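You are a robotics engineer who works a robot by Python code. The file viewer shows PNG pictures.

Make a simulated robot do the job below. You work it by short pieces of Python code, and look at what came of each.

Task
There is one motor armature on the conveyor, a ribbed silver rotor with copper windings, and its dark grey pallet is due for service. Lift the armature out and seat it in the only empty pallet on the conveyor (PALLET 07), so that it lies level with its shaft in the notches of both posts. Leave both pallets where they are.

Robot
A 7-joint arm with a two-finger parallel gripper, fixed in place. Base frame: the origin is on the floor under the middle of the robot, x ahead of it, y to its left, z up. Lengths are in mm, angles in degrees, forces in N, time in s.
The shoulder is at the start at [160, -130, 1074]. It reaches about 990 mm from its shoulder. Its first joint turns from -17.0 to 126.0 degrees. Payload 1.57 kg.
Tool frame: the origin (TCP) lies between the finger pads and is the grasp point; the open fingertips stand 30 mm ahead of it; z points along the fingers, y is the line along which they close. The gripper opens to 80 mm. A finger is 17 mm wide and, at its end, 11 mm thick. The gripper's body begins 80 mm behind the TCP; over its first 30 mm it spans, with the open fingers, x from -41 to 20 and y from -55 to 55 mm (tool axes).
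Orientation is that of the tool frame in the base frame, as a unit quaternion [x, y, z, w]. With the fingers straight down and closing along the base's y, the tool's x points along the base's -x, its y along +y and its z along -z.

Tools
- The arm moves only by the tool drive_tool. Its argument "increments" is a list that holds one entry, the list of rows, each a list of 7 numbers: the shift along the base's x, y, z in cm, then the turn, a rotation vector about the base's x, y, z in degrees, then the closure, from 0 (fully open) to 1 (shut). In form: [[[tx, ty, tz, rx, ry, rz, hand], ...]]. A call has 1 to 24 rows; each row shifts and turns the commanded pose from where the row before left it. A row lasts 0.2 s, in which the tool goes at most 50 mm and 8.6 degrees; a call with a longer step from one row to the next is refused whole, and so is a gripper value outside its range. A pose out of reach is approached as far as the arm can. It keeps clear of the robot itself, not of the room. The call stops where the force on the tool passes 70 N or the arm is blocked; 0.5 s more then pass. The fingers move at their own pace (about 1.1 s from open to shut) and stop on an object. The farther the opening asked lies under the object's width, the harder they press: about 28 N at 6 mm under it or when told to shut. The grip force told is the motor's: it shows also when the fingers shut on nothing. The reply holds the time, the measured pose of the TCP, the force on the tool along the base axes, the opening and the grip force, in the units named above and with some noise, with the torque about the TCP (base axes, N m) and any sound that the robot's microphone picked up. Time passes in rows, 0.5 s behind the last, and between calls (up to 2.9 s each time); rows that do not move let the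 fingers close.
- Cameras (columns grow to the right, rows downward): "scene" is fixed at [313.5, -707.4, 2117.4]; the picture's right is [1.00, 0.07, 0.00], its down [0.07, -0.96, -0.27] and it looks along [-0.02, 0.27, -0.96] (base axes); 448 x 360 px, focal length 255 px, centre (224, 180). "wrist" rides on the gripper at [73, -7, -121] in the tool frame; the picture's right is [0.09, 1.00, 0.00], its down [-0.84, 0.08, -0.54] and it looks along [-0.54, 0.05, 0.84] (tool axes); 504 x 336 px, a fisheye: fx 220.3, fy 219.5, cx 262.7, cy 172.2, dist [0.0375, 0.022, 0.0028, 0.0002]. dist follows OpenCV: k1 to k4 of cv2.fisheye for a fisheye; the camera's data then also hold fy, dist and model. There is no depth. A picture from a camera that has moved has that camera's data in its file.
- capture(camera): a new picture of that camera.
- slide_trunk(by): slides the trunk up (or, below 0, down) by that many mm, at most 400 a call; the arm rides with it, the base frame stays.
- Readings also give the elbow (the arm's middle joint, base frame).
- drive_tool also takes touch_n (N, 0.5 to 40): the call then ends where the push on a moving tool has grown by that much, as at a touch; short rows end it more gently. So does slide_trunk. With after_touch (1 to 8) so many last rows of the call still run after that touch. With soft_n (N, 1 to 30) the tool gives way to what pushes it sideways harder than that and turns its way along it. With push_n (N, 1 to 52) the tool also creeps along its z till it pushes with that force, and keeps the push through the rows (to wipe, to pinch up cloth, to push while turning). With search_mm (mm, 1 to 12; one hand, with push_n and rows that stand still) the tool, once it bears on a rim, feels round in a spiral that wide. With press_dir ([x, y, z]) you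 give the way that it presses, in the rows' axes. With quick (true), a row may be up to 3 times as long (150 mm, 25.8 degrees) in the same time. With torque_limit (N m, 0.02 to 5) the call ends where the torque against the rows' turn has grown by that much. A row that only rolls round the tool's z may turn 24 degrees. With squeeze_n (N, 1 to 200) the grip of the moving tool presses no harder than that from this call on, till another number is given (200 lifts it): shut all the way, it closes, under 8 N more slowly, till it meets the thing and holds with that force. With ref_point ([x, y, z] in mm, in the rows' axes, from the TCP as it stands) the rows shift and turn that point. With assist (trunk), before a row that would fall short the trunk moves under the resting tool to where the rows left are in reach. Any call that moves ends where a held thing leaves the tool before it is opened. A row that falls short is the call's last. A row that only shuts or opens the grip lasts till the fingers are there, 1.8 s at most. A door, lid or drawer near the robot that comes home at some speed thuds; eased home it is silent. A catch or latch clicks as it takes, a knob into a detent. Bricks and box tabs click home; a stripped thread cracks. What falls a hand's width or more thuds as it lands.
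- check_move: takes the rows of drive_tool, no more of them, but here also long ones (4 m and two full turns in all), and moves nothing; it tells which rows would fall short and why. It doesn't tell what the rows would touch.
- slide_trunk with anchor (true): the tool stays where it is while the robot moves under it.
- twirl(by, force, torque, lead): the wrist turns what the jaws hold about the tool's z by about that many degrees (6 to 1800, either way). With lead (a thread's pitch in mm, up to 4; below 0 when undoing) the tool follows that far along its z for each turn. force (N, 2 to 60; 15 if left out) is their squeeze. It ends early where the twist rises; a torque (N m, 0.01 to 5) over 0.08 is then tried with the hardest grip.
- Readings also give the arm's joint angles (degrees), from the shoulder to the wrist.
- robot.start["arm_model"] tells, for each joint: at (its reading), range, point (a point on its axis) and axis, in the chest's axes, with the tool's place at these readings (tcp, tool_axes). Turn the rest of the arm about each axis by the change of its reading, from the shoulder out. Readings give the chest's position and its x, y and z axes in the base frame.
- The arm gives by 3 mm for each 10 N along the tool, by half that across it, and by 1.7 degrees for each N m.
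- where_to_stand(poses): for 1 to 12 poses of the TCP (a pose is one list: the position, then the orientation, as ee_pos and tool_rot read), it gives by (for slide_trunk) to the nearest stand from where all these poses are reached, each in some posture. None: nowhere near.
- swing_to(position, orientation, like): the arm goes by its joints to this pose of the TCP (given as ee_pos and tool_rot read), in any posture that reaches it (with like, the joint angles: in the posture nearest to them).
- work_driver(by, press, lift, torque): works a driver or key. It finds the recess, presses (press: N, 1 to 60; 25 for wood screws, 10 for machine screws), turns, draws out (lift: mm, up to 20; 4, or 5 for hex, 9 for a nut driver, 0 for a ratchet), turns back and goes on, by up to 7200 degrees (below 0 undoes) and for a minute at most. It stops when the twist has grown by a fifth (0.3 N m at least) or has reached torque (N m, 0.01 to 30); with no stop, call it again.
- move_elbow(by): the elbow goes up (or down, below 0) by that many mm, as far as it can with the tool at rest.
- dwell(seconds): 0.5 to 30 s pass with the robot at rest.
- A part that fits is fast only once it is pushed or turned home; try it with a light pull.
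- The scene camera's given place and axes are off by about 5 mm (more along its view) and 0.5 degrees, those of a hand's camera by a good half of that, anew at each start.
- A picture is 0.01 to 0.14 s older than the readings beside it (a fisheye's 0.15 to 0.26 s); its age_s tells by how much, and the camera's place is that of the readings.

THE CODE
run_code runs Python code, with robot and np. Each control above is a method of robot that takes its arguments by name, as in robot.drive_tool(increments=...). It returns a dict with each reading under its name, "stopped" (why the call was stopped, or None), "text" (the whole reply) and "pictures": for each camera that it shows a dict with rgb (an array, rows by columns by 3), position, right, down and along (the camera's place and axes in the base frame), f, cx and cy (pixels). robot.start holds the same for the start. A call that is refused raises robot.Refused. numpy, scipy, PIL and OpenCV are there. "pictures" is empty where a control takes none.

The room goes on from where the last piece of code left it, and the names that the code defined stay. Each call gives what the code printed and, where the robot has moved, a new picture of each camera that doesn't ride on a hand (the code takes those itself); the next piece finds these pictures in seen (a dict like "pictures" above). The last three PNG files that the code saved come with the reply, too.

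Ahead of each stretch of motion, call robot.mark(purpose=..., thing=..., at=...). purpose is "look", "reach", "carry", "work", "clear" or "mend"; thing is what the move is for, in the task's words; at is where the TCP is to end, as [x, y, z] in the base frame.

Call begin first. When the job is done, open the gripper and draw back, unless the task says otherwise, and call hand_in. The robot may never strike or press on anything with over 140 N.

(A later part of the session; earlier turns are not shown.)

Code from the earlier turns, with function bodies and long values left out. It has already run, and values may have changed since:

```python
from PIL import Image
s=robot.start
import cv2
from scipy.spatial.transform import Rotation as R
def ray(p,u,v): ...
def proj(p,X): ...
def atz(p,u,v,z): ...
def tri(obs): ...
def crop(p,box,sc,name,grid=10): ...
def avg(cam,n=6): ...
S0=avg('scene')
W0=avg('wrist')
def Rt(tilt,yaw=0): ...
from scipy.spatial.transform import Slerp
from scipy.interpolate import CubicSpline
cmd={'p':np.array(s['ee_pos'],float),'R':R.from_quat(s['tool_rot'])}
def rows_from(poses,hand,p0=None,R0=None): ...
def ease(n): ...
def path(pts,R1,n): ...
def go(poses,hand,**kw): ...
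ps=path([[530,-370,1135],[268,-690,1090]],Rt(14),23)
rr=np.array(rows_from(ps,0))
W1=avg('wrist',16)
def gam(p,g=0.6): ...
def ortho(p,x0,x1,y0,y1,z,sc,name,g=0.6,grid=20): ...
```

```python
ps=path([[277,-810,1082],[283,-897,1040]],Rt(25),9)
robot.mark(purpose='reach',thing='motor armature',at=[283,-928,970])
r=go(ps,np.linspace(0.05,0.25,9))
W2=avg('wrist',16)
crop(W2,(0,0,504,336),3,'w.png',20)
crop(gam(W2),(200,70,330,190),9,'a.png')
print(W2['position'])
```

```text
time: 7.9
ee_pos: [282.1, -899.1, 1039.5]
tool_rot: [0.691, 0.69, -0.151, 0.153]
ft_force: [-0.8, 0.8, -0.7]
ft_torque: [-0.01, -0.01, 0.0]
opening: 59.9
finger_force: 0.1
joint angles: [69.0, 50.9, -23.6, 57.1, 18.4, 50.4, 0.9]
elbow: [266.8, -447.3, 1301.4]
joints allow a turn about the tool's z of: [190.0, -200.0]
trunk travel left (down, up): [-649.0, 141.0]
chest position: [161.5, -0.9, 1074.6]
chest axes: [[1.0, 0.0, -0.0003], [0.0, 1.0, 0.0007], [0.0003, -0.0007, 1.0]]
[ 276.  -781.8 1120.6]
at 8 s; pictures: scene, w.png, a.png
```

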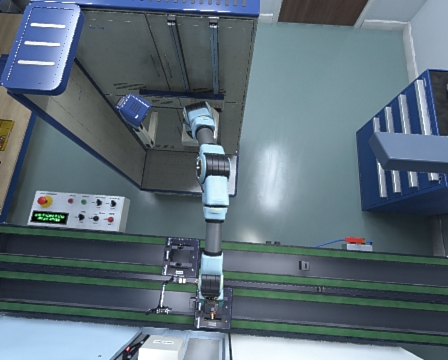

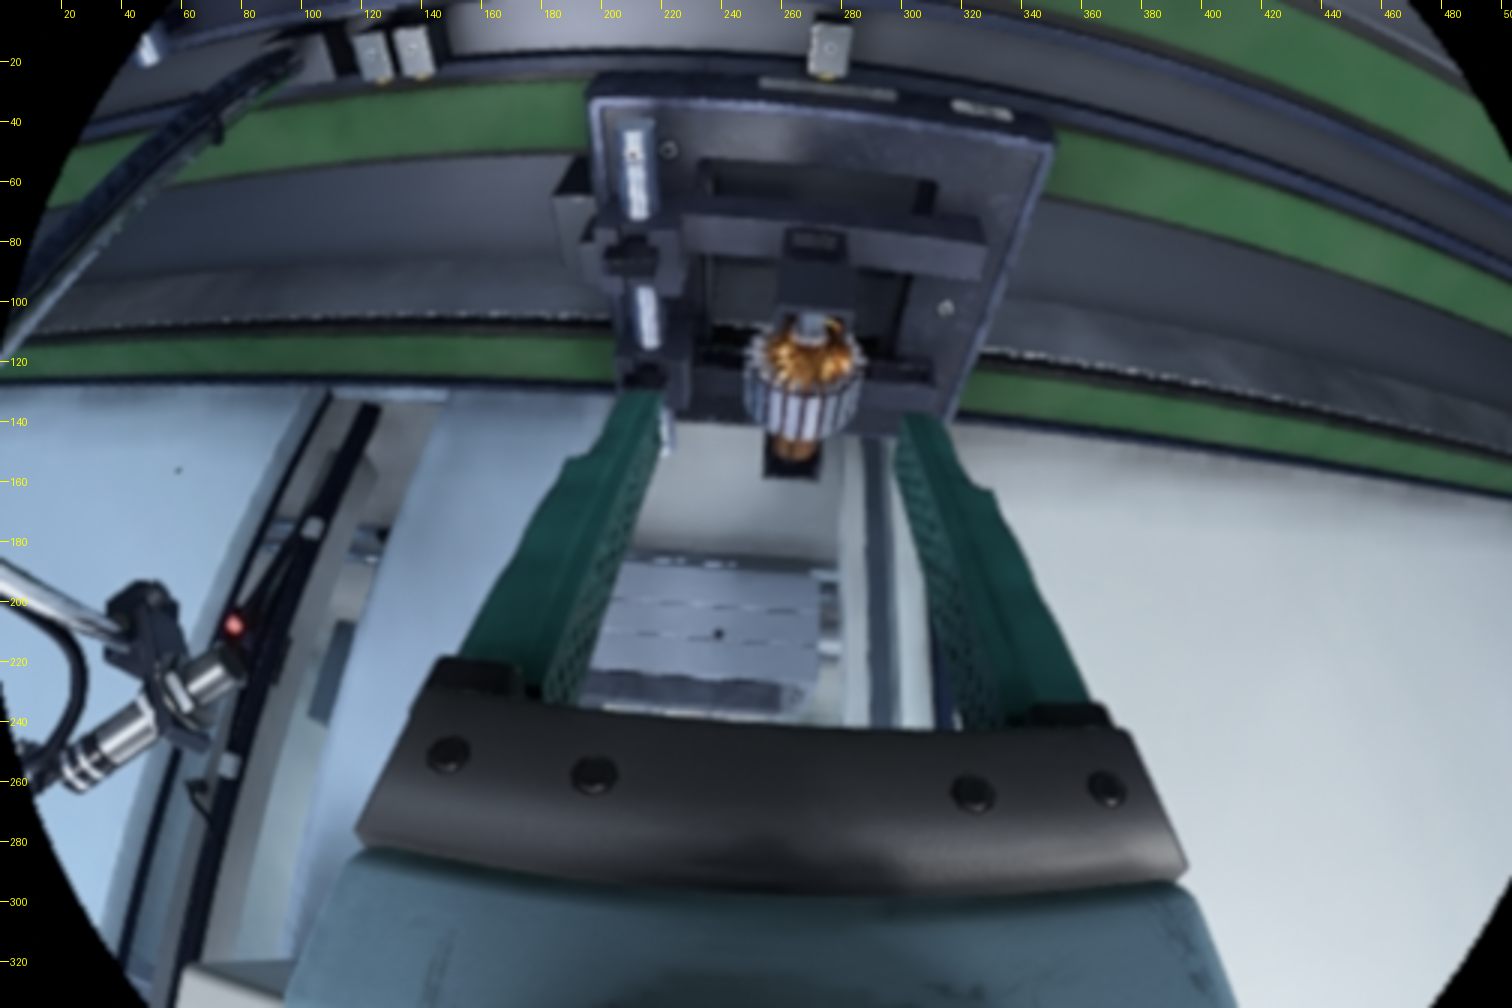

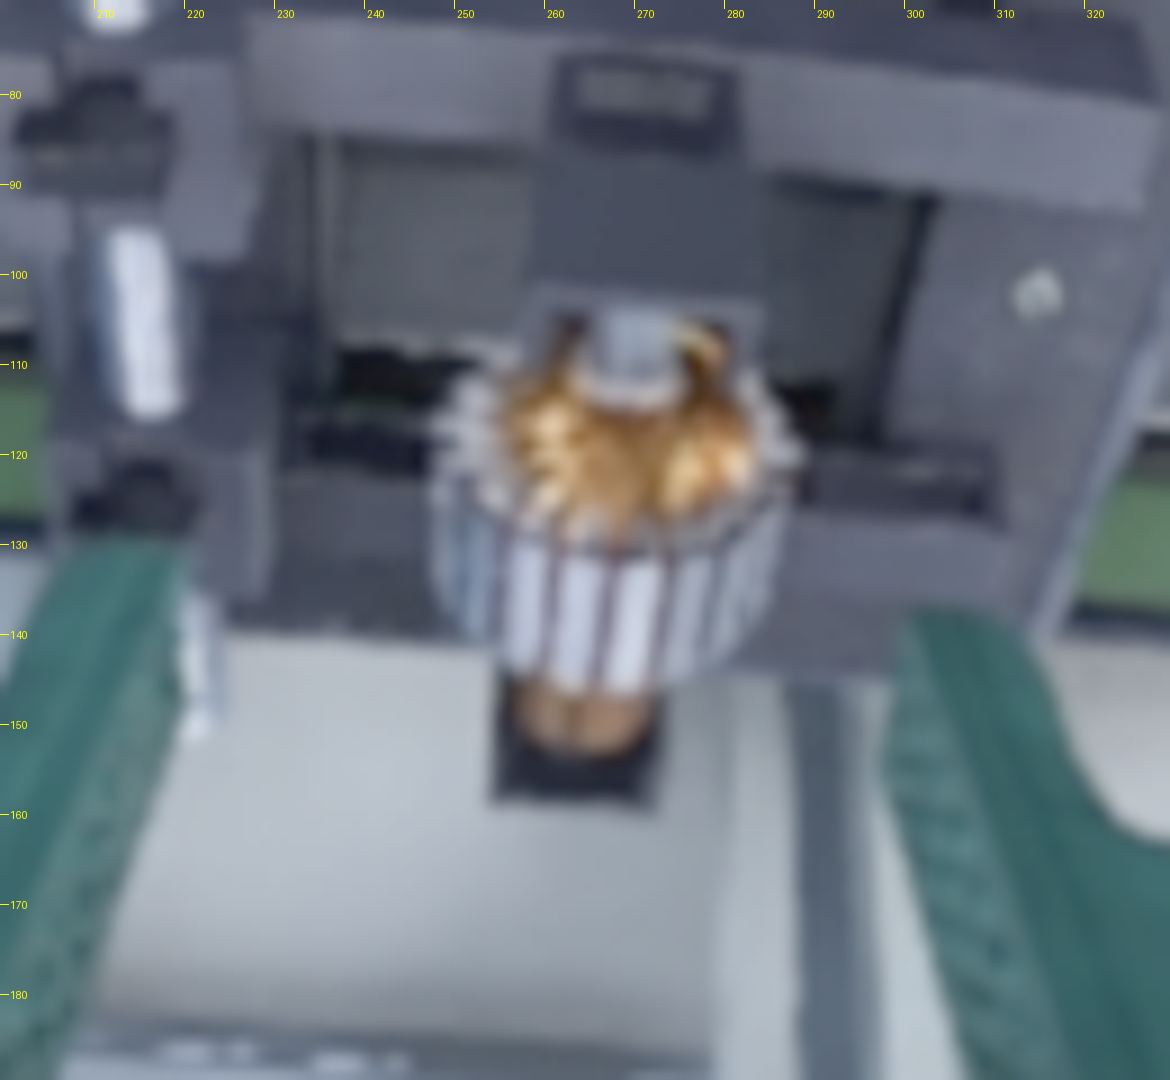

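```python
np.set_printoptions(precision=1,suppress=True)
print('farpostL',tri([(W1,256.3,225),(W2,253.8,159)]))
print('farpostR',tri([(W1,265.8,225.5),(W2,272.3,159.8)]))
print('screw',tri([(W1,290.5,191.5),(W2,314.7,102.2)]),tri([(S0,226,306.5),(W2,314.7,102.2)]))
print('sensor',tri([(W1,267.3,151.5),(W2,276.3,15.7)]))
print('stack near top',tri([(W1,262,214.5),(W2,266.5,131)]))
print('stack far top',tri([(W1,261,221.5),(W2,265,146.5)]))
print('stack mid top',tri([(S0,212.3,307.5),(W2,265.7,139)]))
print('rail end tgt',tri([(W1,139.5,147.5),(W2,50,21)]))
print('corner',tri([(W1,308,167),(W2,351,49)]))
for z in(965,970,975,980):
    print(z,[atz(W2,*uv,z)[:2] for uv in((258,100.5),(284.3,103),(253.8,159),(272.3,159.8))],[atz(W1,*uv,z)[:2] for uv in((132.3,92.8),(148.5,92.3),(147.3,146.2),(161.7,146.5))])
for z in (960,965,970):
    print(z,[atz(W2,*uv,z)[:2] for uv in((247,117),(288.3,120),(247.5,134),(285,137))],[atz(S0,*uv,z)[:2] for uv in((213.2,297.5),(211.9,319),(212.5,304.7),(212.3,310.5))])
ortho(W2,180,380,-1030,-830,915,5,'a.png')
ortho(W2,230,340,-990,-870,968,8,'b.png',grid=10)
ortho(S0,230,340,-990,-870,968,8,'c.png',g=0.8,grid=10)
```

```text
farpostL (array([  278.4, -1001.5,   962.1]), [np.float64(1.5), np.float64(1.5)])
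farpostR (array([  300.2, -1004.3,   959.6]), [np.float64(0.1), np.float64(0.1)])
screw (array([ 346.6, -950.8,  903.7]), [np.float64(0.1), np.float64(0.1)]) (array([ 338.7, -934.5,  925.4]), [np.float64(1.1), np.float64(1.1)])
sensor (array([ 286.4, -853.4,  893. ]), [np.float64(0.1), np.float64(0.1)])
stack near top (array([ 286.7, -937.3,  974.3]), [np.float64(0.1), np.float64(0.1)])
stack far top (array([ 286.8, -955.9,  978.7]), [np.float64(0.4), np.float64(0.4)])
stack mid top (array([ 283.8, -929.6,  991.7]), [np.float64(2.1), np.float64(2.1)])
rail end tgt (array([  63.6, -830.6,  932.5]), [np.float64(0.1), np.float64(0.1)])
corner (array([ 365.1, -870.6,  906.7]), [np.float64(0.6), np.float64(0.6)])
965 [array([ 276.2, -908.1]), array([ 299.9, -908.1]), array([ 277. , -998.3]), array([ 299.3, -996.9])] [array([ 104.6, -708.3]), array([ 127.8, -707.8]), array([ 103. , -796.7]), array([ 127.2, -795.5])]
970 [array([ 276.2, -904. ]), array([ 299.1, -904.1]), array([ 277. , -991.3]), array([ 298.6, -990. ])] [array([ 108. , -705.7]), array([ 130.8, -705.2]), array([ 106.5, -792.1]), array([ 130.1, -791. ])]
975 [array([ 276.2, -900. ]), array([ 298.3, -900. ]), array([ 276.9, -984.3]), array([ 297.8, -983.1])] [array([ 111.5, -703.1]), array([ 133.7, -702.6]), array([ 110. , -787.6]), array([ 133.1, -786.4])]
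980 [array([ 276.2, -895.9]), array([ 297.6, -896. ]), array([ 276.9, -977.4]), array([ 297.1, -976.2])] [array([ 114.9, -700.4]), array([ 136.6, -700. ]), array([ 113.5, -783. ]), array([ 136. , -781.9])]
960 [array([ 266.7, -934.4]), array([ 308. , -933.5]), array([ 268. , -959.7]), array([ 308.8, -959.4])] [array([ 281.4, -897.9]), array([ 282.6, -978.9]), array([ 280.8, -925.5]), array([ 281.7, -947.3])]
965 [array([ 267. , -929.6]), array([ 307. , -928.8]), array([ 268.2, -954.1]), array([ 307.8, -953.9])] [array([ 281.6, -897.1]), array([ 282.8, -977.8]), array([ 280.9, -924.6]), array([ 281.8, -946.3])]
970 [array([ 267.3, -924.9]), array([ 306. , -924.1]), array([ 268.5, -948.6]), array([ 306.8, -948.4])] [array([ 281.7, -896.3]), array([ 282.9, -976.6]), array([ 281. , -923.6]), array([ 282. , -945.3])]
at 8 s; pictures: a.png, b.png, c.png
```

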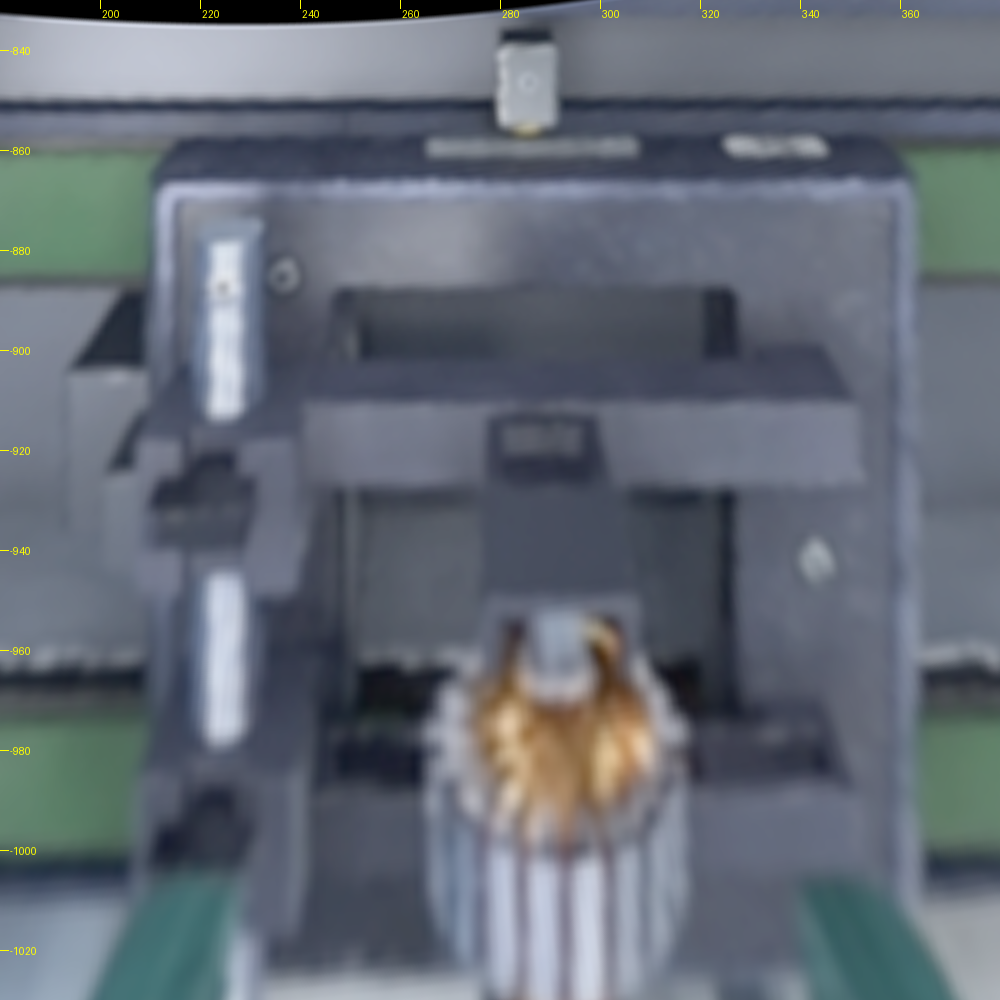

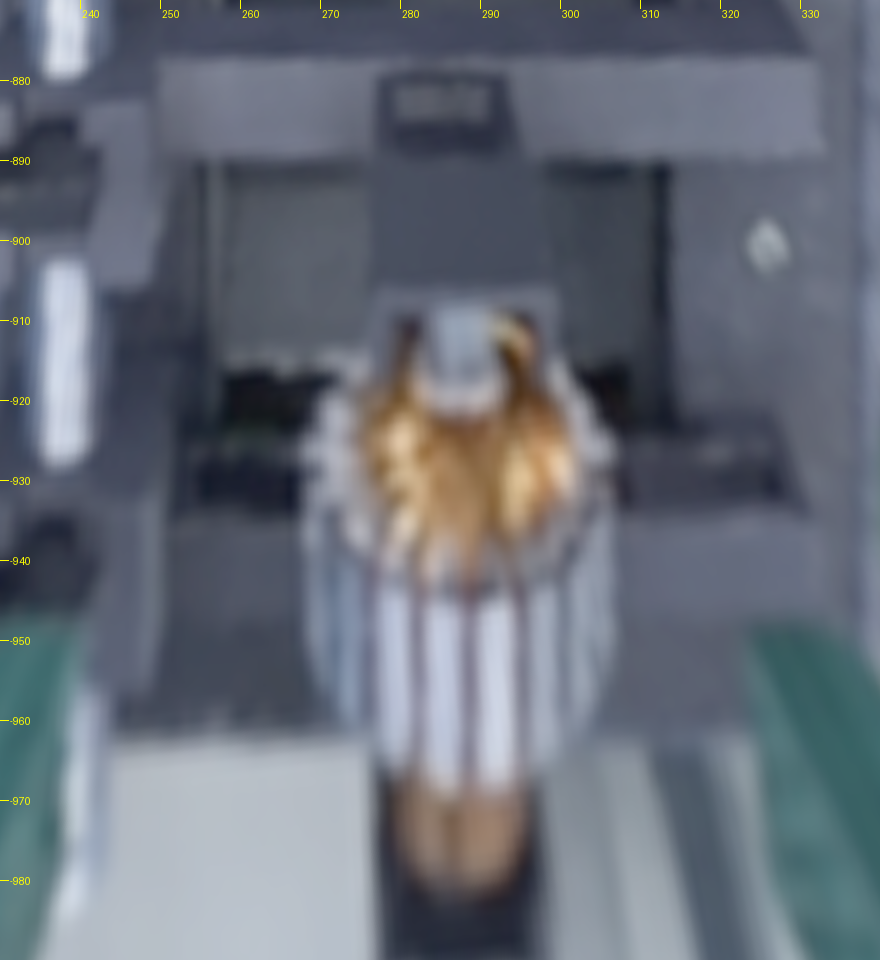

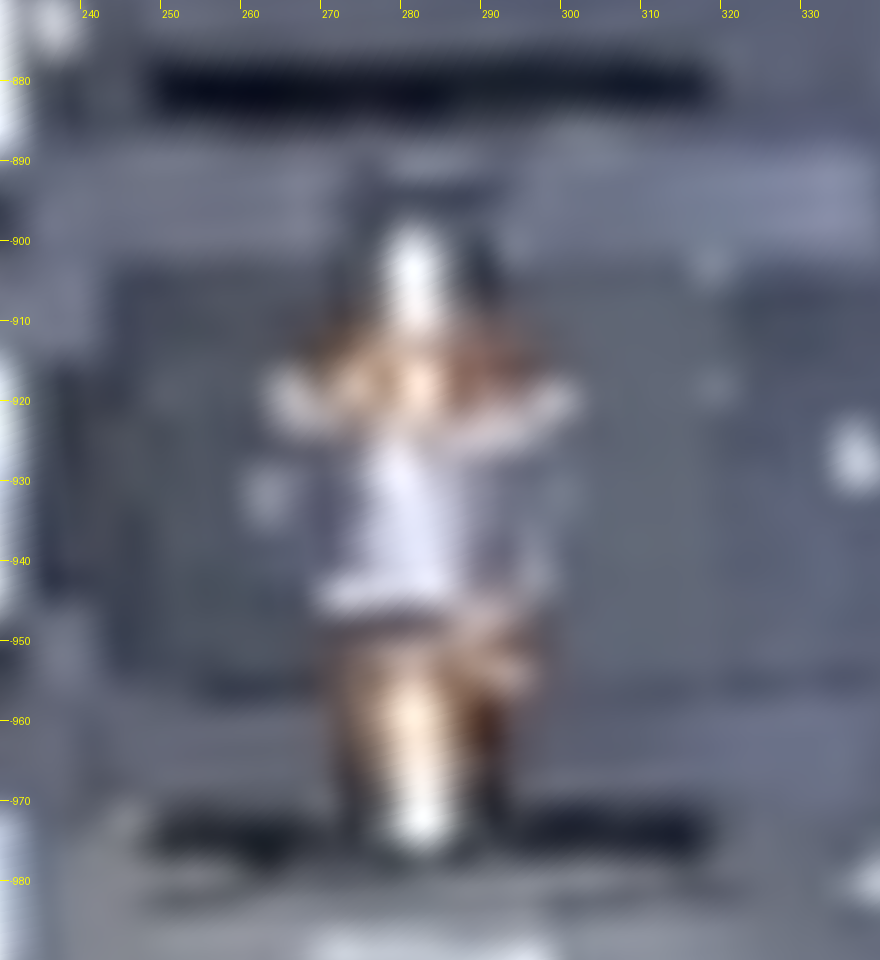

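```python
def green_edges(p,us,v0,v1):
    a=p['rgb'].astype(float); g=a[...,1]-0.5*(a[...,0]+a[...,2]); out=[]
    for u in us:
        c=g[:,u-1:u+2].mean(1); v=v0
        while v<v1:
            if c[v]>18:
                w=v
                while w<v1 and c[w]>18: w+=1
                if w-v>=3 and w<v1-1 and v>v0:
                    top=np.percentile(c[v:w],75); lo=-3; th=(top+lo)/2
                    i=v+np.argmax(c[v:w])
                    k=i
                    while c[k]>th and k>0:k-=1
                    e0=k+(th-c[k])/(c[k+1]-c[k])
                    k=i
                    while c[k]>th and k<len(c)-1:k+=1
                    e1=k-(th-c[k])/(c[k-1]-c[k])
                    out.append((u,e0,e1))
                v=w
            v+=1
    return out
belts=np.array([-680,-808,-874,-1002.])
def belt_obs(p,us,v0,v1):
    o=[]
    for u,e0,e1 in green_edges(p,us,v0,v1):
        a,b=atz(p,u,e0,893),atz(p,u,e1,893); y=(a[1]+b[1])/2; i=np.argmin(abs(belts-y))
        o.append((p,u,e0,e1,i,round(a[0]),round(a[1],1),round(b[1],1)))
    return o
BO={}
for n,p,us,v0,v1 in(('S0',S0,[20,60,100,130,250,290,330,400],215,345),('W1',W1,[30,60,90,240,280,340,380,420],20,215),('W2',W2,[60,130,150,170,360,380,400,440],2,175)):
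    BO[n]=belt_obs(p,us,v0,v1)
    for i in range(4): print(n,i,[tuple(map(float,(o[1],)+o[5:])) for o in BO[n] if o[4]==i])
def tool_pose(r): return np.array(r['ee_pos']),R.from_quat(r['tool_rot'])
P2,R2=tool_pose(robot.capture(camera='wrist'))
for x in(8.5,0,-8.5):
    print(x,[proj(W2,P2+R2.apply([x,y,30])) for y in(-41,-30,30,41)])
crop(gam(W2),(170,115,350,200),7,'a.png')
```

```text
S0 0 [(20.0, -658.0, -666.6, -695.6), (60.0, -466.0, -667.2, -696.0), (100.0, -275.0, -667.8, -695.9), (130.0, -132.0, -667.6, -696.1), (250.0, 432.0, -669.3, -696.8), (290.0, 618.0, -669.3, -696.5), (330.0, 803.0, -669.0, -697.2), (400.0, 1123.0, -669.5, -698.0)]
S0 1 [(20.0, -622.0, -793.4, -822.1), (60.0, -435.0, -793.7, -822.6), (100.0, -249.0, -793.8, -822.3), (130.0, -110.0, -795.3, -822.8), (250.0, 437.0, -796.4, -823.6), (290.0, 618.0, -796.2, -823.3), (330.0, 797.0, -796.7, -823.8), (400.0, 1109.0, -796.1, -824.3)]
S0 2 [(20.0, -602.0, -861.5, -891.1), (60.0, -418.0, -862.3, -891.4), (100.0, -236.0, -861.9, -890.8), (130.0, -99.0, -863.5, -890.9), (250.0, 440.0, -864.7, -891.5), (290.0, 618.0, -864.3, -891.6), (330.0, 795.0, -864.8, -892.2), (400.0, 1101.0, -863.9, -893.1)]
S0 3 [(20.0, -566.0, -989.0, -1017.0), (60.0, -387.0, -989.6, -1017.8), (100.0, -210.0, -989.0, -1017.6), (130.0, -78.0, -989.5, -1017.5), (250.0, 446.0, -990.9, -1018.5), (290.0, 618.0, -990.7, -1018.8), (330.0, 789.0, -991.2, -1019.0), (400.0, 1087.0, -990.3, -1018.9)]
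W1 0 [(30.0, -157.0, -672.9, -699.9), (60.0, -74.0, -672.6, -699.6), (90.0, -6.0, -672.1, -699.1), (240.0, 231.0, -671.2, -697.7), (280.0, 284.0, -670.8, -697.4), (340.0, 367.0, -670.2, -697.0), (380.0, 431.0, -670.3, -696.8), (420.0, 506.0, -669.6, -696.1)]
W1 1 [(30.0, -252.0, -799.4, -828.3), (60.0, -146.0, -798.3, -827.3), (90.0, -60.0, -798.3, -826.9), (240.0, 235.0, -797.0, -824.3), (280.0, 301.0, -796.1, -824.1), (340.0, 406.0, -795.5, -823.8), (380.0, 487.0, -794.7, -822.9), (420.0, 585.0, -793.8, -822.5)]
W1 2 [(30.0, -312.0, -868.0, -896.9), (60.0, -192.0, -867.0, -895.4), (90.0, -95.0, -866.8, -894.8), (380.0, 521.0, -862.2, -890.0), (420.0, 633.0, -861.4, -889.1)]
W1 3 [(30.0, -427.0, -992.4, -1025.6), (60.0, -283.0, -991.5, -1023.9), (90.0, -165.0, -990.9, -1022.2), (340.0, 429.0, -862.7, -1165.4), (380.0, 589.0, -984.8, -1016.4), (420.0, 726.0, -983.9, -1015.9)]
W2 0 []
W2 1 [(440.0, 449.0, -801.3, -827.7)]
W2 2 [(130.0, 128.0, -869.2, -895.9), (150.0, 153.0, -869.1, -895.7), (170.0, 177.0, -868.9, -895.9), (360.0, 379.0, -868.4, -895.2), (380.0, 404.0, -868.4, -895.4), (400.0, 432.0, -868.8, -895.3), (440.0, 495.0, -868.3, -895.0)]
W2 3 [(60.0, -72.0, -994.9, -1023.8), (130.0, 82.0, -995.1, -1023.1), (150.0, 117.0, -994.9, -1023.0), (170.0, 150.0, -994.7, -1022.9), (360.0, 431.0, -993.5, -1021.9), (380.0, 467.0, -993.3, -1021.9), (400.0, 506.0, -993.0, -1021.6), (440.0, 600.0, -992.4, -1021.3)]
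Traceback (most recent call last):
  File "code10", line 35, in <module>
    P2,R2=tool_pose(robot.capture(camera='wrist'))
          ~~~~~~~~~^^^^^^^^^^^^^^^^^^^^^^^^^^^^^^^
  File "code10", line 34, in tool_pose
    def tool_pose(r): return np.array(r['ee_pos']),R.from_quat(r['tool_rot'])
                                      ~^^^^^^^^^^
KeyError: 'ee_pos'
at 8 s; pictures: none, as the robot has not moved
```

```python
from scipy.optimize import least_squares
def camR(p): 
    M=np.array([p['right'],p['down'],p['along']]).T; return R.from_matrix(M)
Rtc=R.from_quat([0,1,0,0]).inv()*camR(W0); ttc=np.array([72.7,-6.7,-121.1])
def tool_of(p):
    Rr=camR(p)*Rtc.inv(); return np.array(p['position'])-Rr.apply(ttc),Rr
for W,t in((W0,None),(W1,14),(W2,25)):
    P,Q=tool_of(W); print(P, None if t is None else (Q*Rt(t).inv()).as_rotvec(degrees=True).round(2).tolist())
def adj(p,e):
    q=dict(p);Rc=camR(p);M=(Rc*R.from_rotvec(e[3:],degrees=True)).as_matrix()
    q['position']=np.array(p['position'])+Rc.apply(e[:3]);q['right'],q['down'],q['along']=M.T;return q
P2,R2=tool_of(W2)
for x in(8.5,0,-8.5):
    print(x,[proj(W2,P2+R2.apply([x,y,30])) for y in(-41,-30,30,41)])
V={'S0':S0,'W1':W1,'W2':W2}
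PT={'farL':[('W1',256.3,225),('W2',253.8,159)],'farR':[('W1',265.8,225.5),('W2',272.3,159.8)],
'screw':[('W1',290.5,191.5),('W2',314.7,102.2),('S0',226,306.5)],'sensor':[('W1',267.3,151.5),('W2',276.3,15.7),('S0',214.8,281.6)],
'stN':[('W1',262,214.5),('W2',266.5,131),('S0',212.3,305.3)],'stF':[('W1',261,221.5),('W2',265,146.5),('S0',212,311)],
'railend':[('W1',139.5,147.5),('W2',50,21)],'screwT':[('S0',193,256.5),('W1',201.3,100)],'label':[('S0',179,272),('W1',174.3,135.3)],
'corner':[('W1',308,167),('W2',351,49),('S0',232.2,287.4)],'cornerT':[('W1',212,48),('S0',198.7,238.7)],'cornerT2':[('W1',216,143.5),('S0',195.7,276.3)],
'sens1':[('S0',180,280),('W2',124,18)],'sens2':[('S0',183.9,280.3),('W2',137.6,16.5)]}
names=list(PT)
BL=[(n,o[1],o[2],o[3],o[4]) for n in BO for o in BO[n] if 20<o[6]-o[7]<36]
def res(x):
    C={n:adj(p,x[:6] if n[0]=='S' else x[6:12]) for n,p in V.items()}
    out=list(x[:6]/[4,4,8,.4,.4,.4])+list(x[6:12]/[2.5,2.5,4,.25,.25,.25])
    zb,sl=x[12],x[13];yb=x[14:18]
    for n,u,e0,e1,i in BL:
        a=atz(C[n],u,(e0+e1)/2,zb);b=atz(C[n],u,(e0+e1)/2+1,zb)
        m=(atz(C[n],u,e0,zb)+atz(C[n],u,e1,zb))/2
        out.append((m[1]-yb[i]-sl*m[0]/1000)/abs(a[1]-b[1])/0.2)
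    for j,k in enumerate(names):
        X=x[18+3*j:21+3*j]
        for n,u,v in PT[k]: out+=list((proj(C[n],X)-[u,v])/0.45)
    return np.array(out)
def ba():
    global ES,EW,names
    names=list(PT)
    x0=np.r_[np.zeros(12),893,0,belts,np.concatenate([tri([(V[n],u,v) for n,u,v in PT[k]])[0] for k in names])]
    f=least_squares(res,x0,loss='soft_l1');x=f.x;sd=np.sqrt(np.diag(np.linalg.inv(f.jac.T@f.jac)))
    ES,EW=x[:6],x[6:12]
    print('cost',f.cost,len(f.fun));print(x[:18].round(2).tolist());print(sd[:18].round(2).tolist())
    for j,k in enumerate(names):print(k,x[18+3*j:21+3*j],sd[18+3*j:21+3*j])
ba()
print([proj(adj(W2,EW),P2+R2.apply([8.5,y,30])) for y in(-41,-30,30,41)])
crop(gam(W2),(170,115,350,200),7,'a.png')
```

```text
[ 709.6  -35.8 1210.6] None
[ 268.1 -689.7 1092.8] [-0.3, 0.28, 0.29]
[ 282.6 -898.8 1041.4] [0.09, 0.01, -0.03]
8.5 [array([209.2, 131.5]), array([223.6, 132.3]), array([303.4, 139. ]), array([317.3, 140.4])]
0 [array([209.4, 141.7]), array([223.5, 142.6]), array([301.5, 148.9]), array([315.1, 150.2])]
-8.5 [array([209.7, 151.5]), array([223.5, 152.4]), array([299.6, 158.4]), array([312.9, 159.6])]
cost 24.77326465092264 152
[2.39, -1.8, -16.43, 0.07, 0.0, -0.33, -0.82, -0.19, -4.93, -0.16, 0.17, 0.11, 890.74, 3.92, -684.27, -813.08, -882.01, -1010.91]
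[3.29, 3.91, 3.62, 0.25, 0.13, 0.12, 2.47, 2.49, 4.46, 0.18, 0.08, 0.08, 4.29, 1.94, 4.22, 4.52, 4.78, 5.52]
farL [ 277.1 -991.1  970.4] [ 2.6 10.2  7.1]
farR [ 299.  -990.7  969.9] [ 2.7 10.2  7.1]
screw [ 344.7 -941.9  913.2] [2.7 5.4 4.8]
sensor [ 286.2 -848.4  899.6] [2.5 4.7 4.7]
stN [ 286.1 -927.8  982.5] [2.5 5.3 4.3]
stF [ 286.5 -948.2  985. ] [2.5 5.4 4.2]
railend [  64.6 -826.9  935.9] [3.  4.4 4.2]
screwT [ 178.9 -744.2  914.5] [2.8 4.8 5.8]
label [ 123.9 -816.1  911.8] [3.  5.2 5.4]
corner [ 364.2 -865.5  912.9] [2.7 4.8 4.7]
cornerT [ 199.  -663.8  922.6] [3.  4.5 8.1]
cornerT2 [ 197.2 -827.7  912.7] [2.7 5.1 5.2]
sens1 [ 128.4 -848.7  900.9] [3.7 4.8 6. ]
sens2 [ 146.3 -848.1  903.3] [3.7 4.9 6.4]
[array([210.9, 132.3]), array([225. , 133.2]), array([302.6, 139.5]), array([316.1, 140.9])]
at 8 s; pictures: a.png
```

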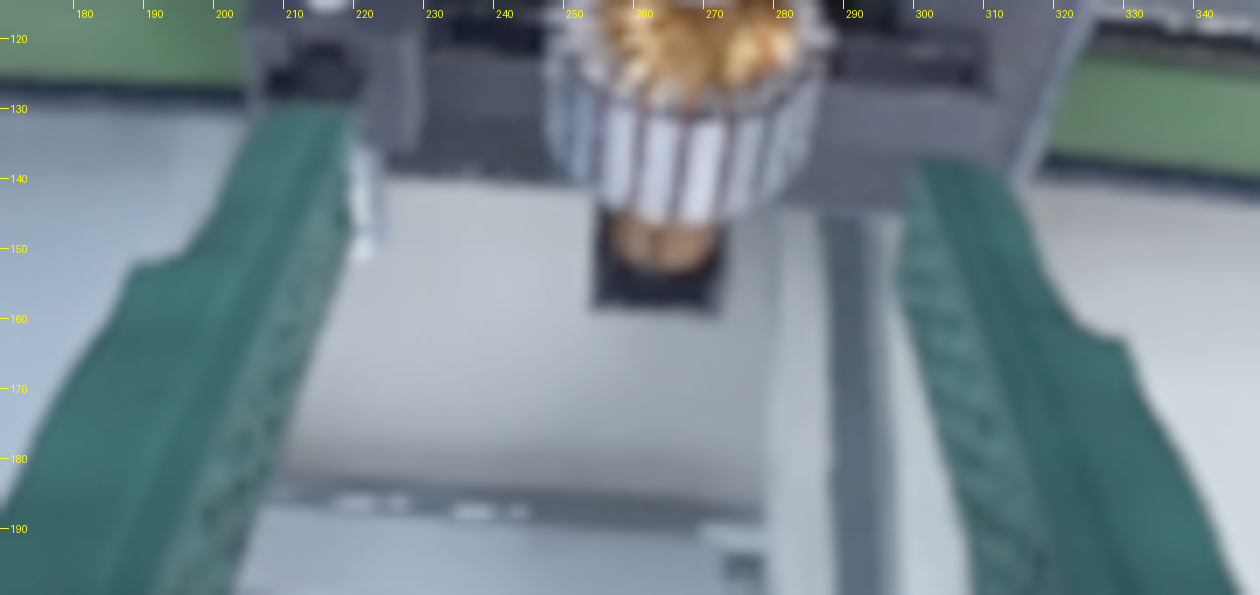

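```python
FT=[('W2',[8.5,-30,30],220,129.7),('W2',[8.5,30,30],299.7,136.8),('W2',[-8.5,-30,30],219.7,149),('W2',[-8.5,30,30],297,154.5)]
res0=res
def res(x):
    out=list(res0(x))
    for n,t,u,v in FT:
        P,Q=tool_of(V[n]); out+=list((proj(adj(V[n],x[6:12]),P+Q.apply(t))-[u,v])/[0.5,1.0])
    return np.array(out)
ba()
A1,A2=adj(W1,EW),adj(W2,EW)
for z in (958,962,966):
    print(z,[atz(A2,*uv,z)[:2] for uv in((247,117),(288.3,120),(247.5,134),(285,137))])
for z in(965,970):
    print(z,[atz(A2,*uv,z)[:2] for uv in((258,100.5),(284.3,103),(253.8,159),(272.3,159.8))],[atz(A1,*uv,z)[:2] for uv in((132.3,92.8),(148.5,92.3),(147.3,146.2),(161.7,146.5))])
print('sensor head',tri([(adj(S0,ES),170,309.5),(A2,78,220)]),'bar end',tri([(adj(S0,ES),161,306),(A2,40,207)]))
ortho(A2,180,380,-1030,-830,910,5,'a.png');ortho(A1,20,220,-850,-650,910,5,'b.png');
```

```text
cost 28.62455217673969 160
[5.06, -1.12, -18.93, -0.13, 0.02, -0.33, 2.19, 1.22, 0.18, -0.36, 0.16, 0.1, 888.79, 3.85, -689.65, -818.75, -887.95, -1017.61]
[3.19, 3.7, 3.11, 0.19, 0.14, 0.12, 0.32, 0.62, 1.25, 0.11, 0.07, 0.08, 1.47, 1.92, 1.17, 1.32, 1.4, 1.69]
farL [ 280.5 -998.1  968.3] [0.8 8.5 5.8]
farR [ 302.6 -997.7  967.7] [1.1 8.4 5.8]
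screw [ 348.3 -948.1  911.3] [0.9 2.4 2.7]
sensor [ 289.6 -854.2  897.6] [0.5 1.5 2.5]
stN [ 289.5 -933.8  980.7] [0.5 2.3 2.1]
stF [ 289.9 -954.3  983.3] [0.5 2.4 2. ]
railend [  67.8 -832.4  934.2] [1.5 1.3 1.8]
screwT [ 182.2 -749.7  912.3] [1.3 2.4 4.2]
label [ 127.  -821.8  909.6] [1.7 2.7 3.5]
corner [ 367.8 -871.2  911. ] [1.  1.7 2.5]
cornerT [ 202.5 -669.   921. ] [1.7 2.3 7.3]
cornerT2 [ 200.5 -833.5  910.6] [1.1 2.5 3.2]
sens1 [ 131.2 -854.6  898.7] [2.8 1.9 4.5]
sens2 [ 149.2 -853.9  901.1] [2.8 2.  5. ]
958 [array([ 269.6, -939.6]), array([ 311.9, -938.8]), array([ 270.9, -965.7]), array([ 312.8, -965.5])]
962 [array([ 269.8, -935.7]), array([ 311. , -934.9]), array([ 271.1, -961.2]), array([ 311.9, -961. ])]
966 [array([ 270. , -931.9]), array([ 310.2, -931.1]), array([ 271.3, -956.7]), array([ 311.1, -956.5])]
965 [array([ 279.2, -911. ]), array([ 303.1, -911.1]), array([  280.2, -1002.9]), array([  302.8, -1001.6])] [array([ 107.3, -711. ]), array([ 130.5, -710.6]), array([ 105.4, -800.2]), array([ 129.7, -799.1])]
970 [array([ 279.2, -906.9]), array([ 302.3, -906.9]), array([ 280.1, -995.8]), array([ 302.1, -994.6])] [array([ 110.7, -708.4]), array([ 133.4, -707.9]), array([ 108.9, -795.6]), array([ 132.6, -794.5])]
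sensor head (array([ 134.5, -939.7, 1083.9]), [np.float64(0.4), np.float64(0.4)]) bar end (array([  97.8, -928.9, 1082.8]), [np.float64(2.3), np.float64(2.3)])
at 8 s; pictures: a.png, b.png
```

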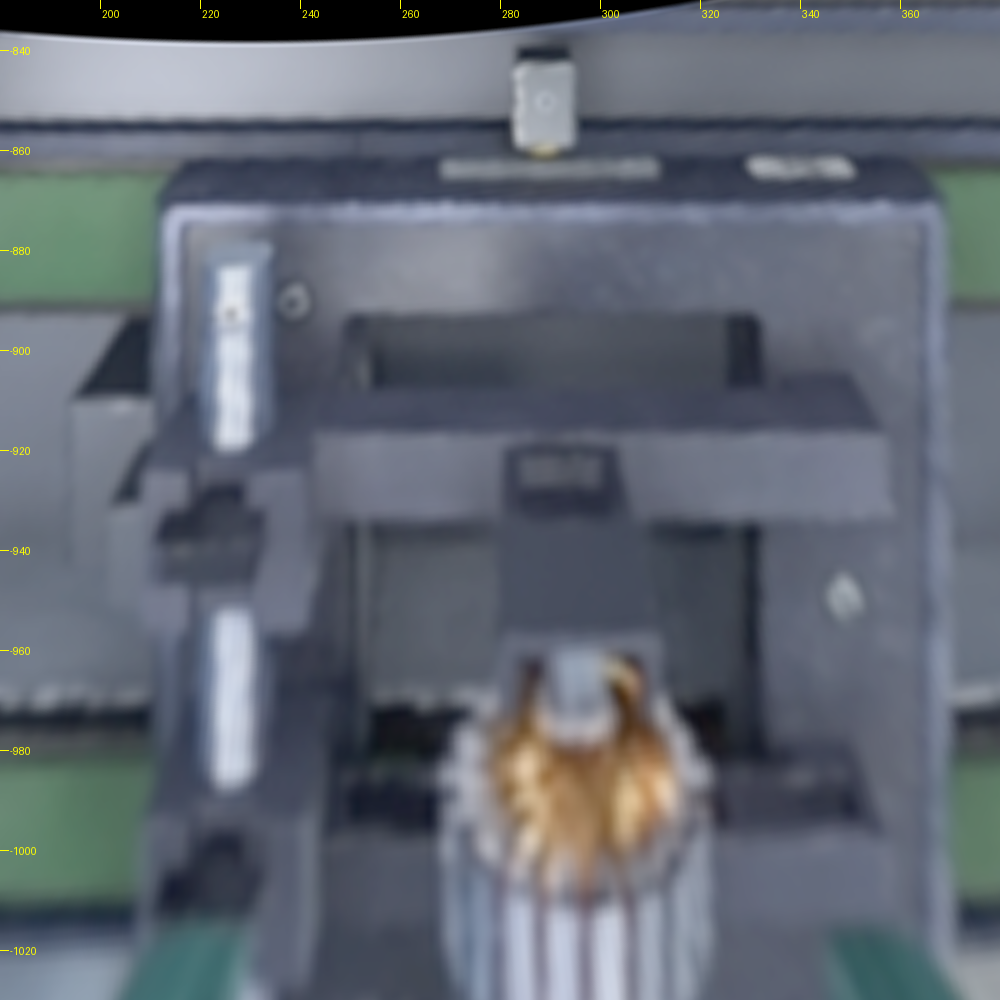

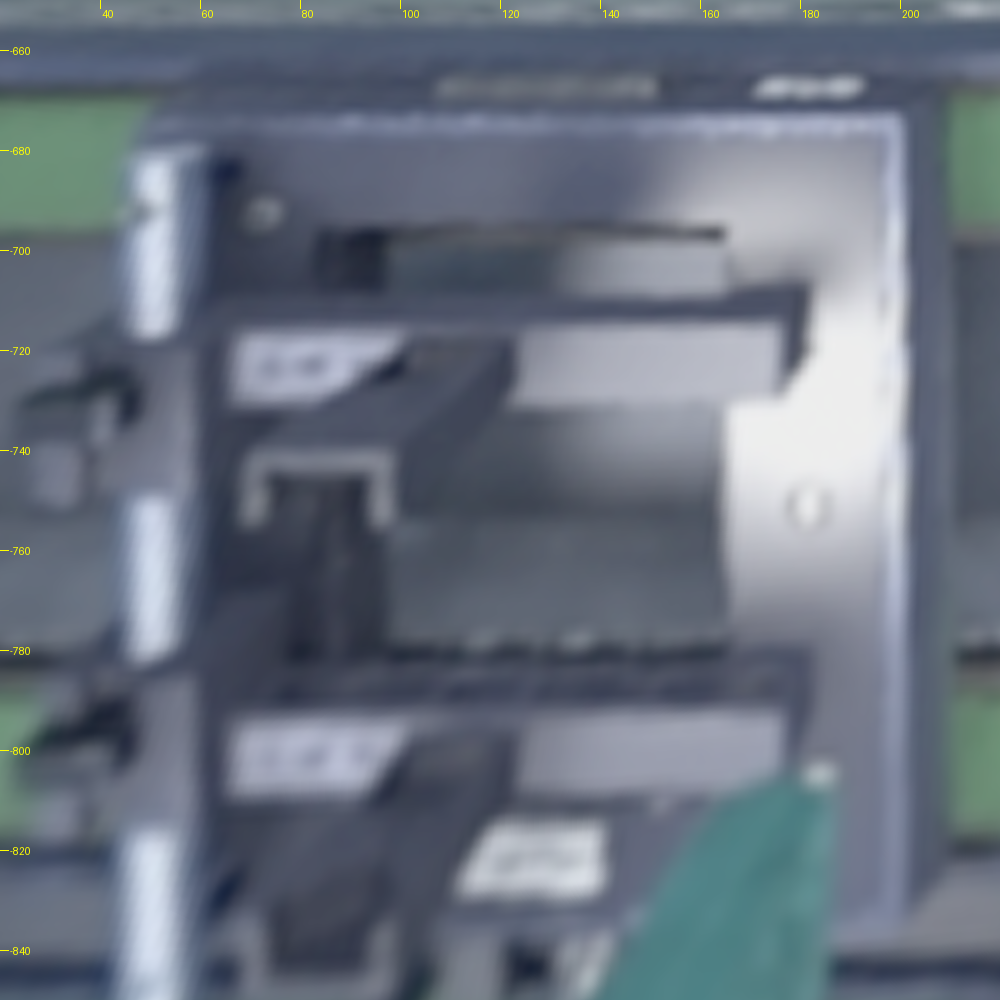

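```python
cmd['p'],cmd['R']=np.array([282.5,-898.8,1041.0]),Rt(25)
G=np.array([290.5,-944,966.5])
ps=path([[289,-926,1003],G],Rt(25),7)
print(robot.check_move(increments=[rows_from(ps+[(G+[0,0,25],Rt(25)),(G+[0,10,50],Rt(25))],0.25)])['text'])
```

```text
every row is in reach
at 8 s; pictures: scene
```

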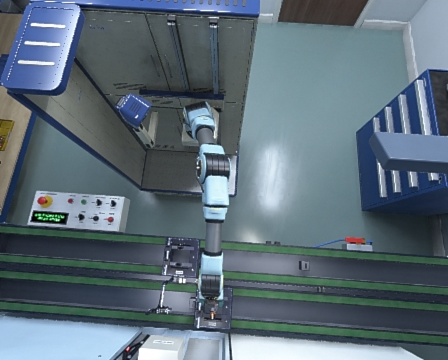

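```python
robot.mark(purpose='reach',thing='motor armature',at=G.tolist())
r=go(ps,0.25)
W3=avg('wrist',16);V['W3']=W3
P3,Q3=tool_of(W3);print(P3,(Q3*Rt(25).inv()).as_rotvec(degrees=True).round(2).tolist())
crop(W3,(0,0,504,336),3,'w.png',20)
crop(gam(W3),(190,90,340,230),8,'a.png')
```

```text
time: 9.8
ee_pos: [291.0, -943.7, 966.6]
tool_rot: [0.691, 0.69, -0.152, 0.153]
ft_force: [0.1, 0.0, -0.5]
ft_torque: [-0.03, 0.0, 0.01]
opening: 59.9
finger_force: 0.1
joint angles: [72.1, 63.3, -22.3, 43.3, 19.3, 51.2, 3.0]
elbow: [259.4, -494.7, 1217.9]
joints allow a turn about the tool's z of: [180.0, -190.0]
trunk travel left (down, up): [-649.0, 141.0]
chest position: [161.5, -0.9, 1074.6]
chest axes: [[1.0, 0.0, -0.0003], [0.0, 1.0, 0.0007], [0.0003, -0.0007, 1.0]]
[ 290.6 -941.7  968. ] [-0.03, -0.07, 0.11]
at 10 s; pictures: scene, w.png, a.png
```

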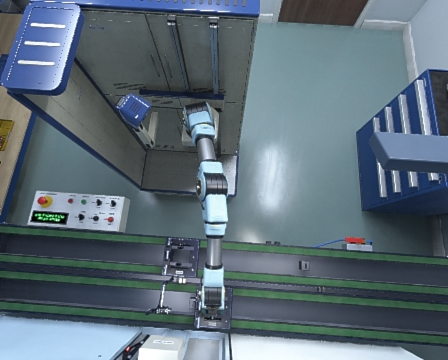

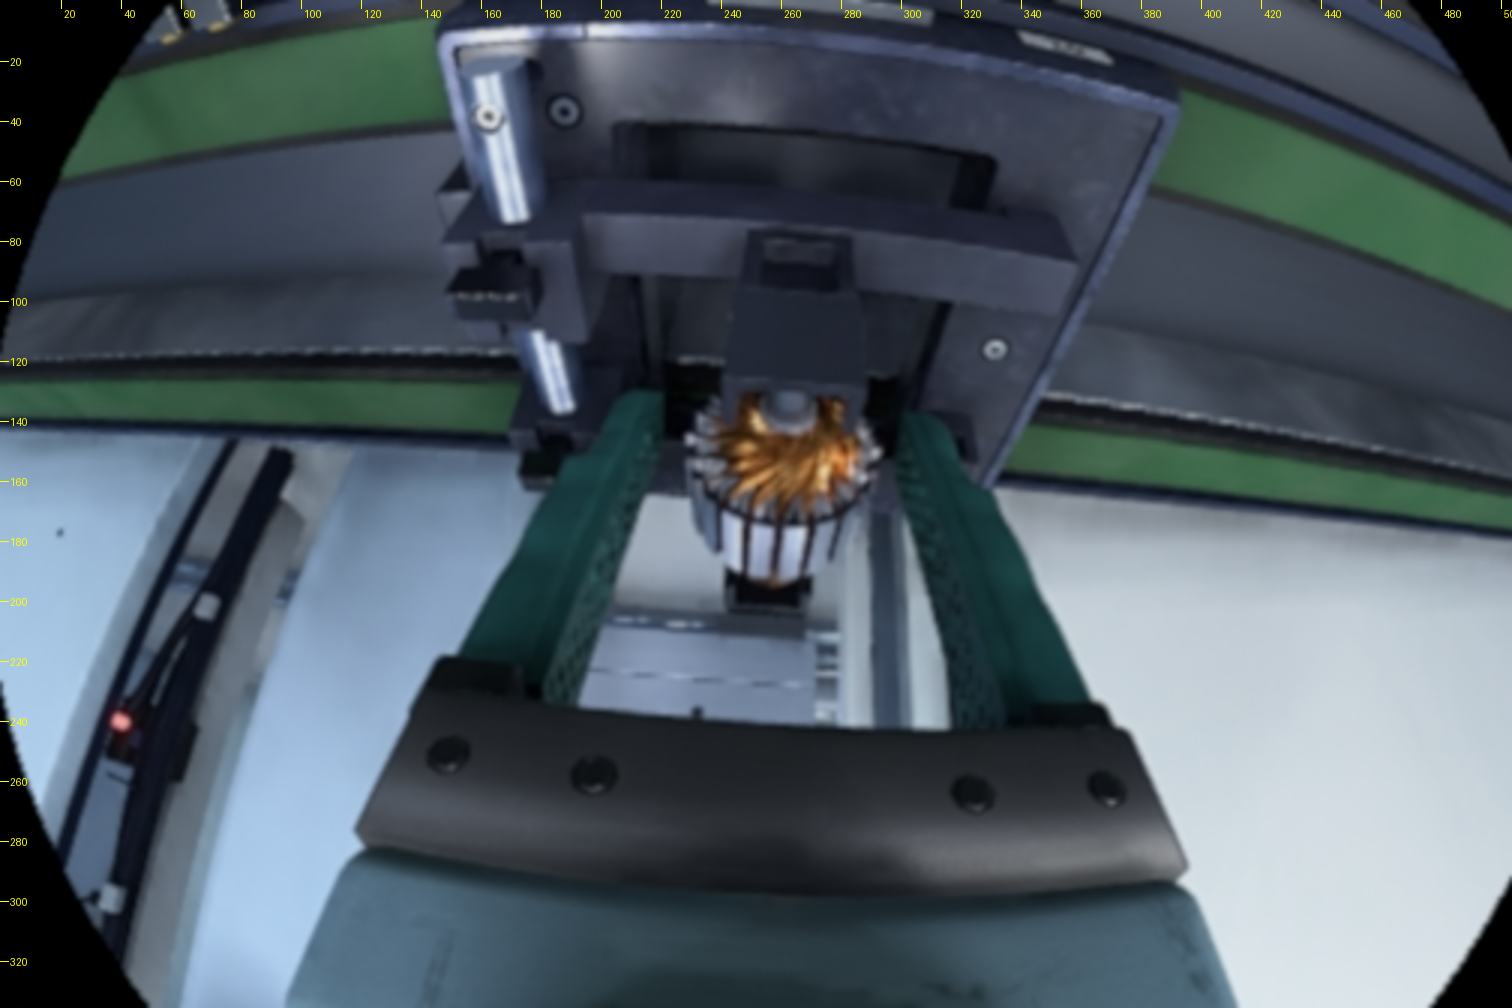

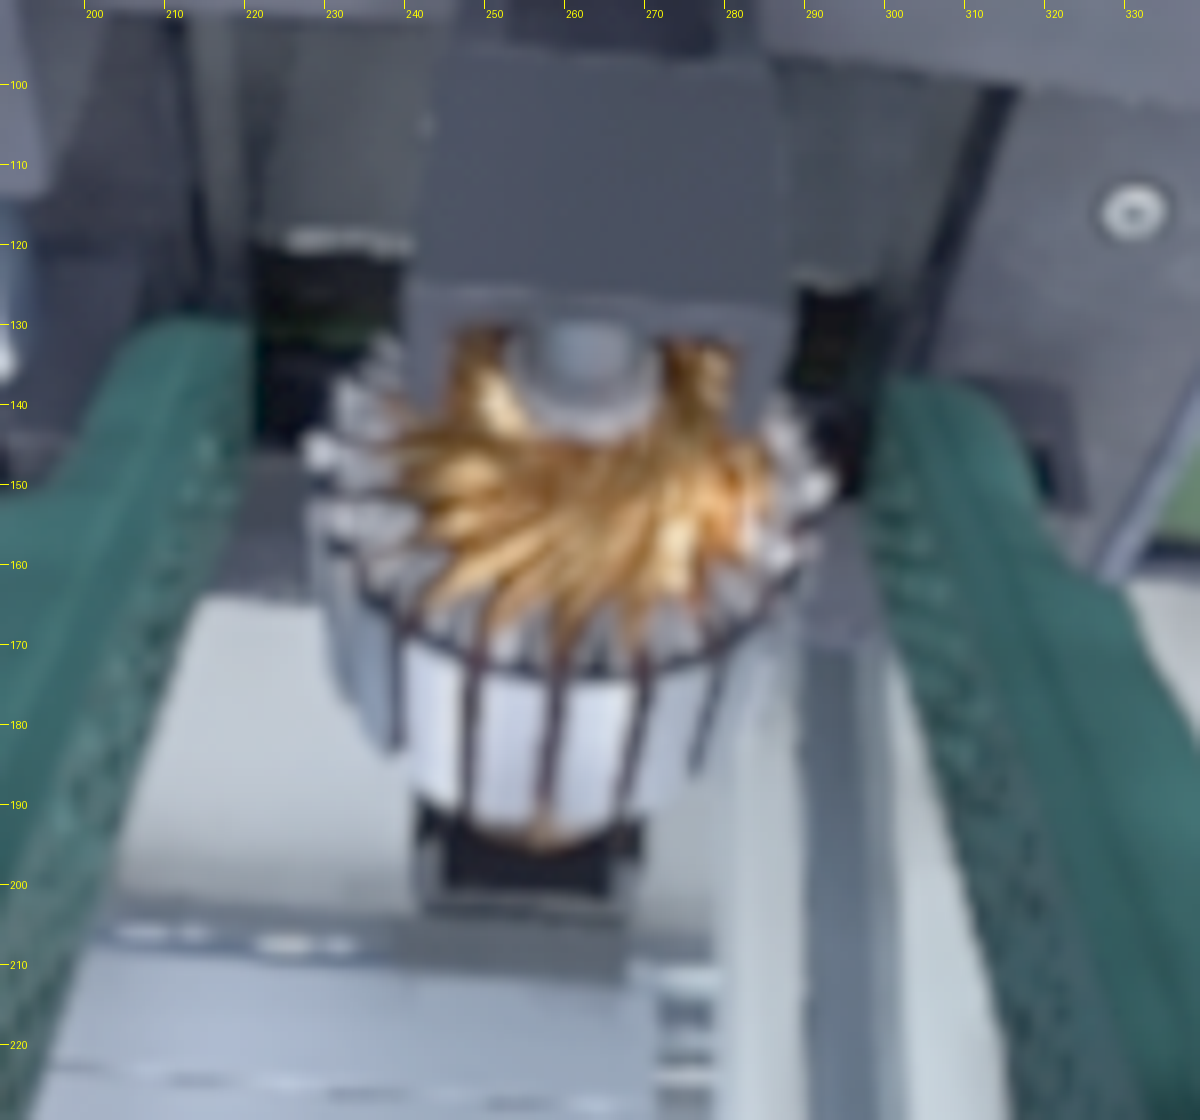

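```python
PT['farL'].append(('W3',241.5,203));PT['farR'].append(('W3',268.3,205))
PT['screw'].append(('W3',331.2,116));PT['stN'].append(('W3',259.3,174));PT['stF'].append(('W3',257,193.5))
PT['corner'].append(('W3',393,35))
PT['nearL']=[('W2',258,100.5),('W3',240.5,124.5)];PT['nearR']=[('W2',284.3,103),('W3',288.7,128)]
PT['screwB']=[('W2',222.4,49.3),('W3',187.8,36.6)];PT['screwR']=[('W2',210.5,51),('W3',162.3,38.2)]
ba()
A3=adj(W3,EW);A2=adj(W2,EW)
for z in (958,962,966):
    print(z,[atz(A3,*uv,z)[:2] for uv in((227.3,146),(293.8,150))],[atz(A2,*uv,z)[:2] for uv in((247,117),(288.3,120))])
for z in (980,982,984):print(z,[atz(A3,*uv,z)[:2] for uv in((259.3,174),(257,193.5))])
ortho(A3,180,380,-1030,-830,910,5,'a.png');
```

```text
cost 65.93913307898688 188
[5.34, -2.29, -17.14, -0.15, -0.01, -0.42, 1.87, 1.46, -1.1, -0.33, 0.28, 0.05, 890.11, 5.51, -689.02, -817.91, -887.02, -1016.37]
[3.25, 4.15, 3.14, 0.22, 0.14, 0.13, 0.35, 0.62, 1.38, 0.1, 0.08, 0.09, 1.48, 2.09, 1.26, 1.42, 1.5, 1.8]
farL [ 280.5 -981.7  979.9] [0.4 3.1 1.8]
farR [ 301.  -978.2  981.5] [0.5 3.  1.8]
screw [ 349.1 -944.6  913.2] [1.1 2.5 2.6]
sensor [ 289.6 -853.   898.7] [0.6 1.6 2.5]
stN [ 290.5 -931.4  983. ] [0.5 2.1 1.6]
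stF [ 290.6 -951.8  985.4] [0.5 2.3 1.6]
railend [  68.2 -831.7  935.4] [1.4 1.4 1.8]
screwT [ 182.6 -748.6  913.7] [1.3 2.4 4.2]
label [ 127.6 -820.7  911. ] [1.7 2.8 3.5]
corner [ 364.8 -863.4  918.3] [1.3 1.5 2.1]
cornerT [ 202.6 -668.   922.4] [1.7 2.3 7.3]
cornerT2 [ 201.  -832.2  911.9] [1.1 2.6 3.2]
sens1 [ 132.1 -853.4  901. ] [2.8 1.9 4.5]
sens2 [ 150.  -852.6  903.5] [2.8 2.1 5.1]
nearL [ 278.7 -907.2  968.9] [0.5 3.6 3.6]
nearR [ 304.2 -909.5  966.1] [0.8 3.3 3.4]
screwB [ 240.5 -881.9  919.8] [1.1 1.9 3.6]
screwR [ 233.8 -872.9  941. ] [0.9 1.5 2.3]
958 [array([ 269. , -939.8]), array([ 313.4, -938.4])] [array([ 269.6, -939.3]), array([ 312.1, -938.4])]
962 [array([ 269.7, -934.7]), array([ 312.2, -933.4])] [array([ 269.8, -935.5]), array([ 311.2, -934.6])]
966 [array([ 270.4, -929.6]), array([ 311. , -928.3])] [array([ 270. , -931.6]), array([ 310.4, -930.8])]
980 [array([ 291. , -936.5]), array([ 291.4, -963. ])]
982 [array([ 290.9, -933.3]), array([ 291.2, -958.9])]
984 [array([ 290.7, -930. ]), array([ 291. , -954.9])]
at 10 s; pictures: a.png
```

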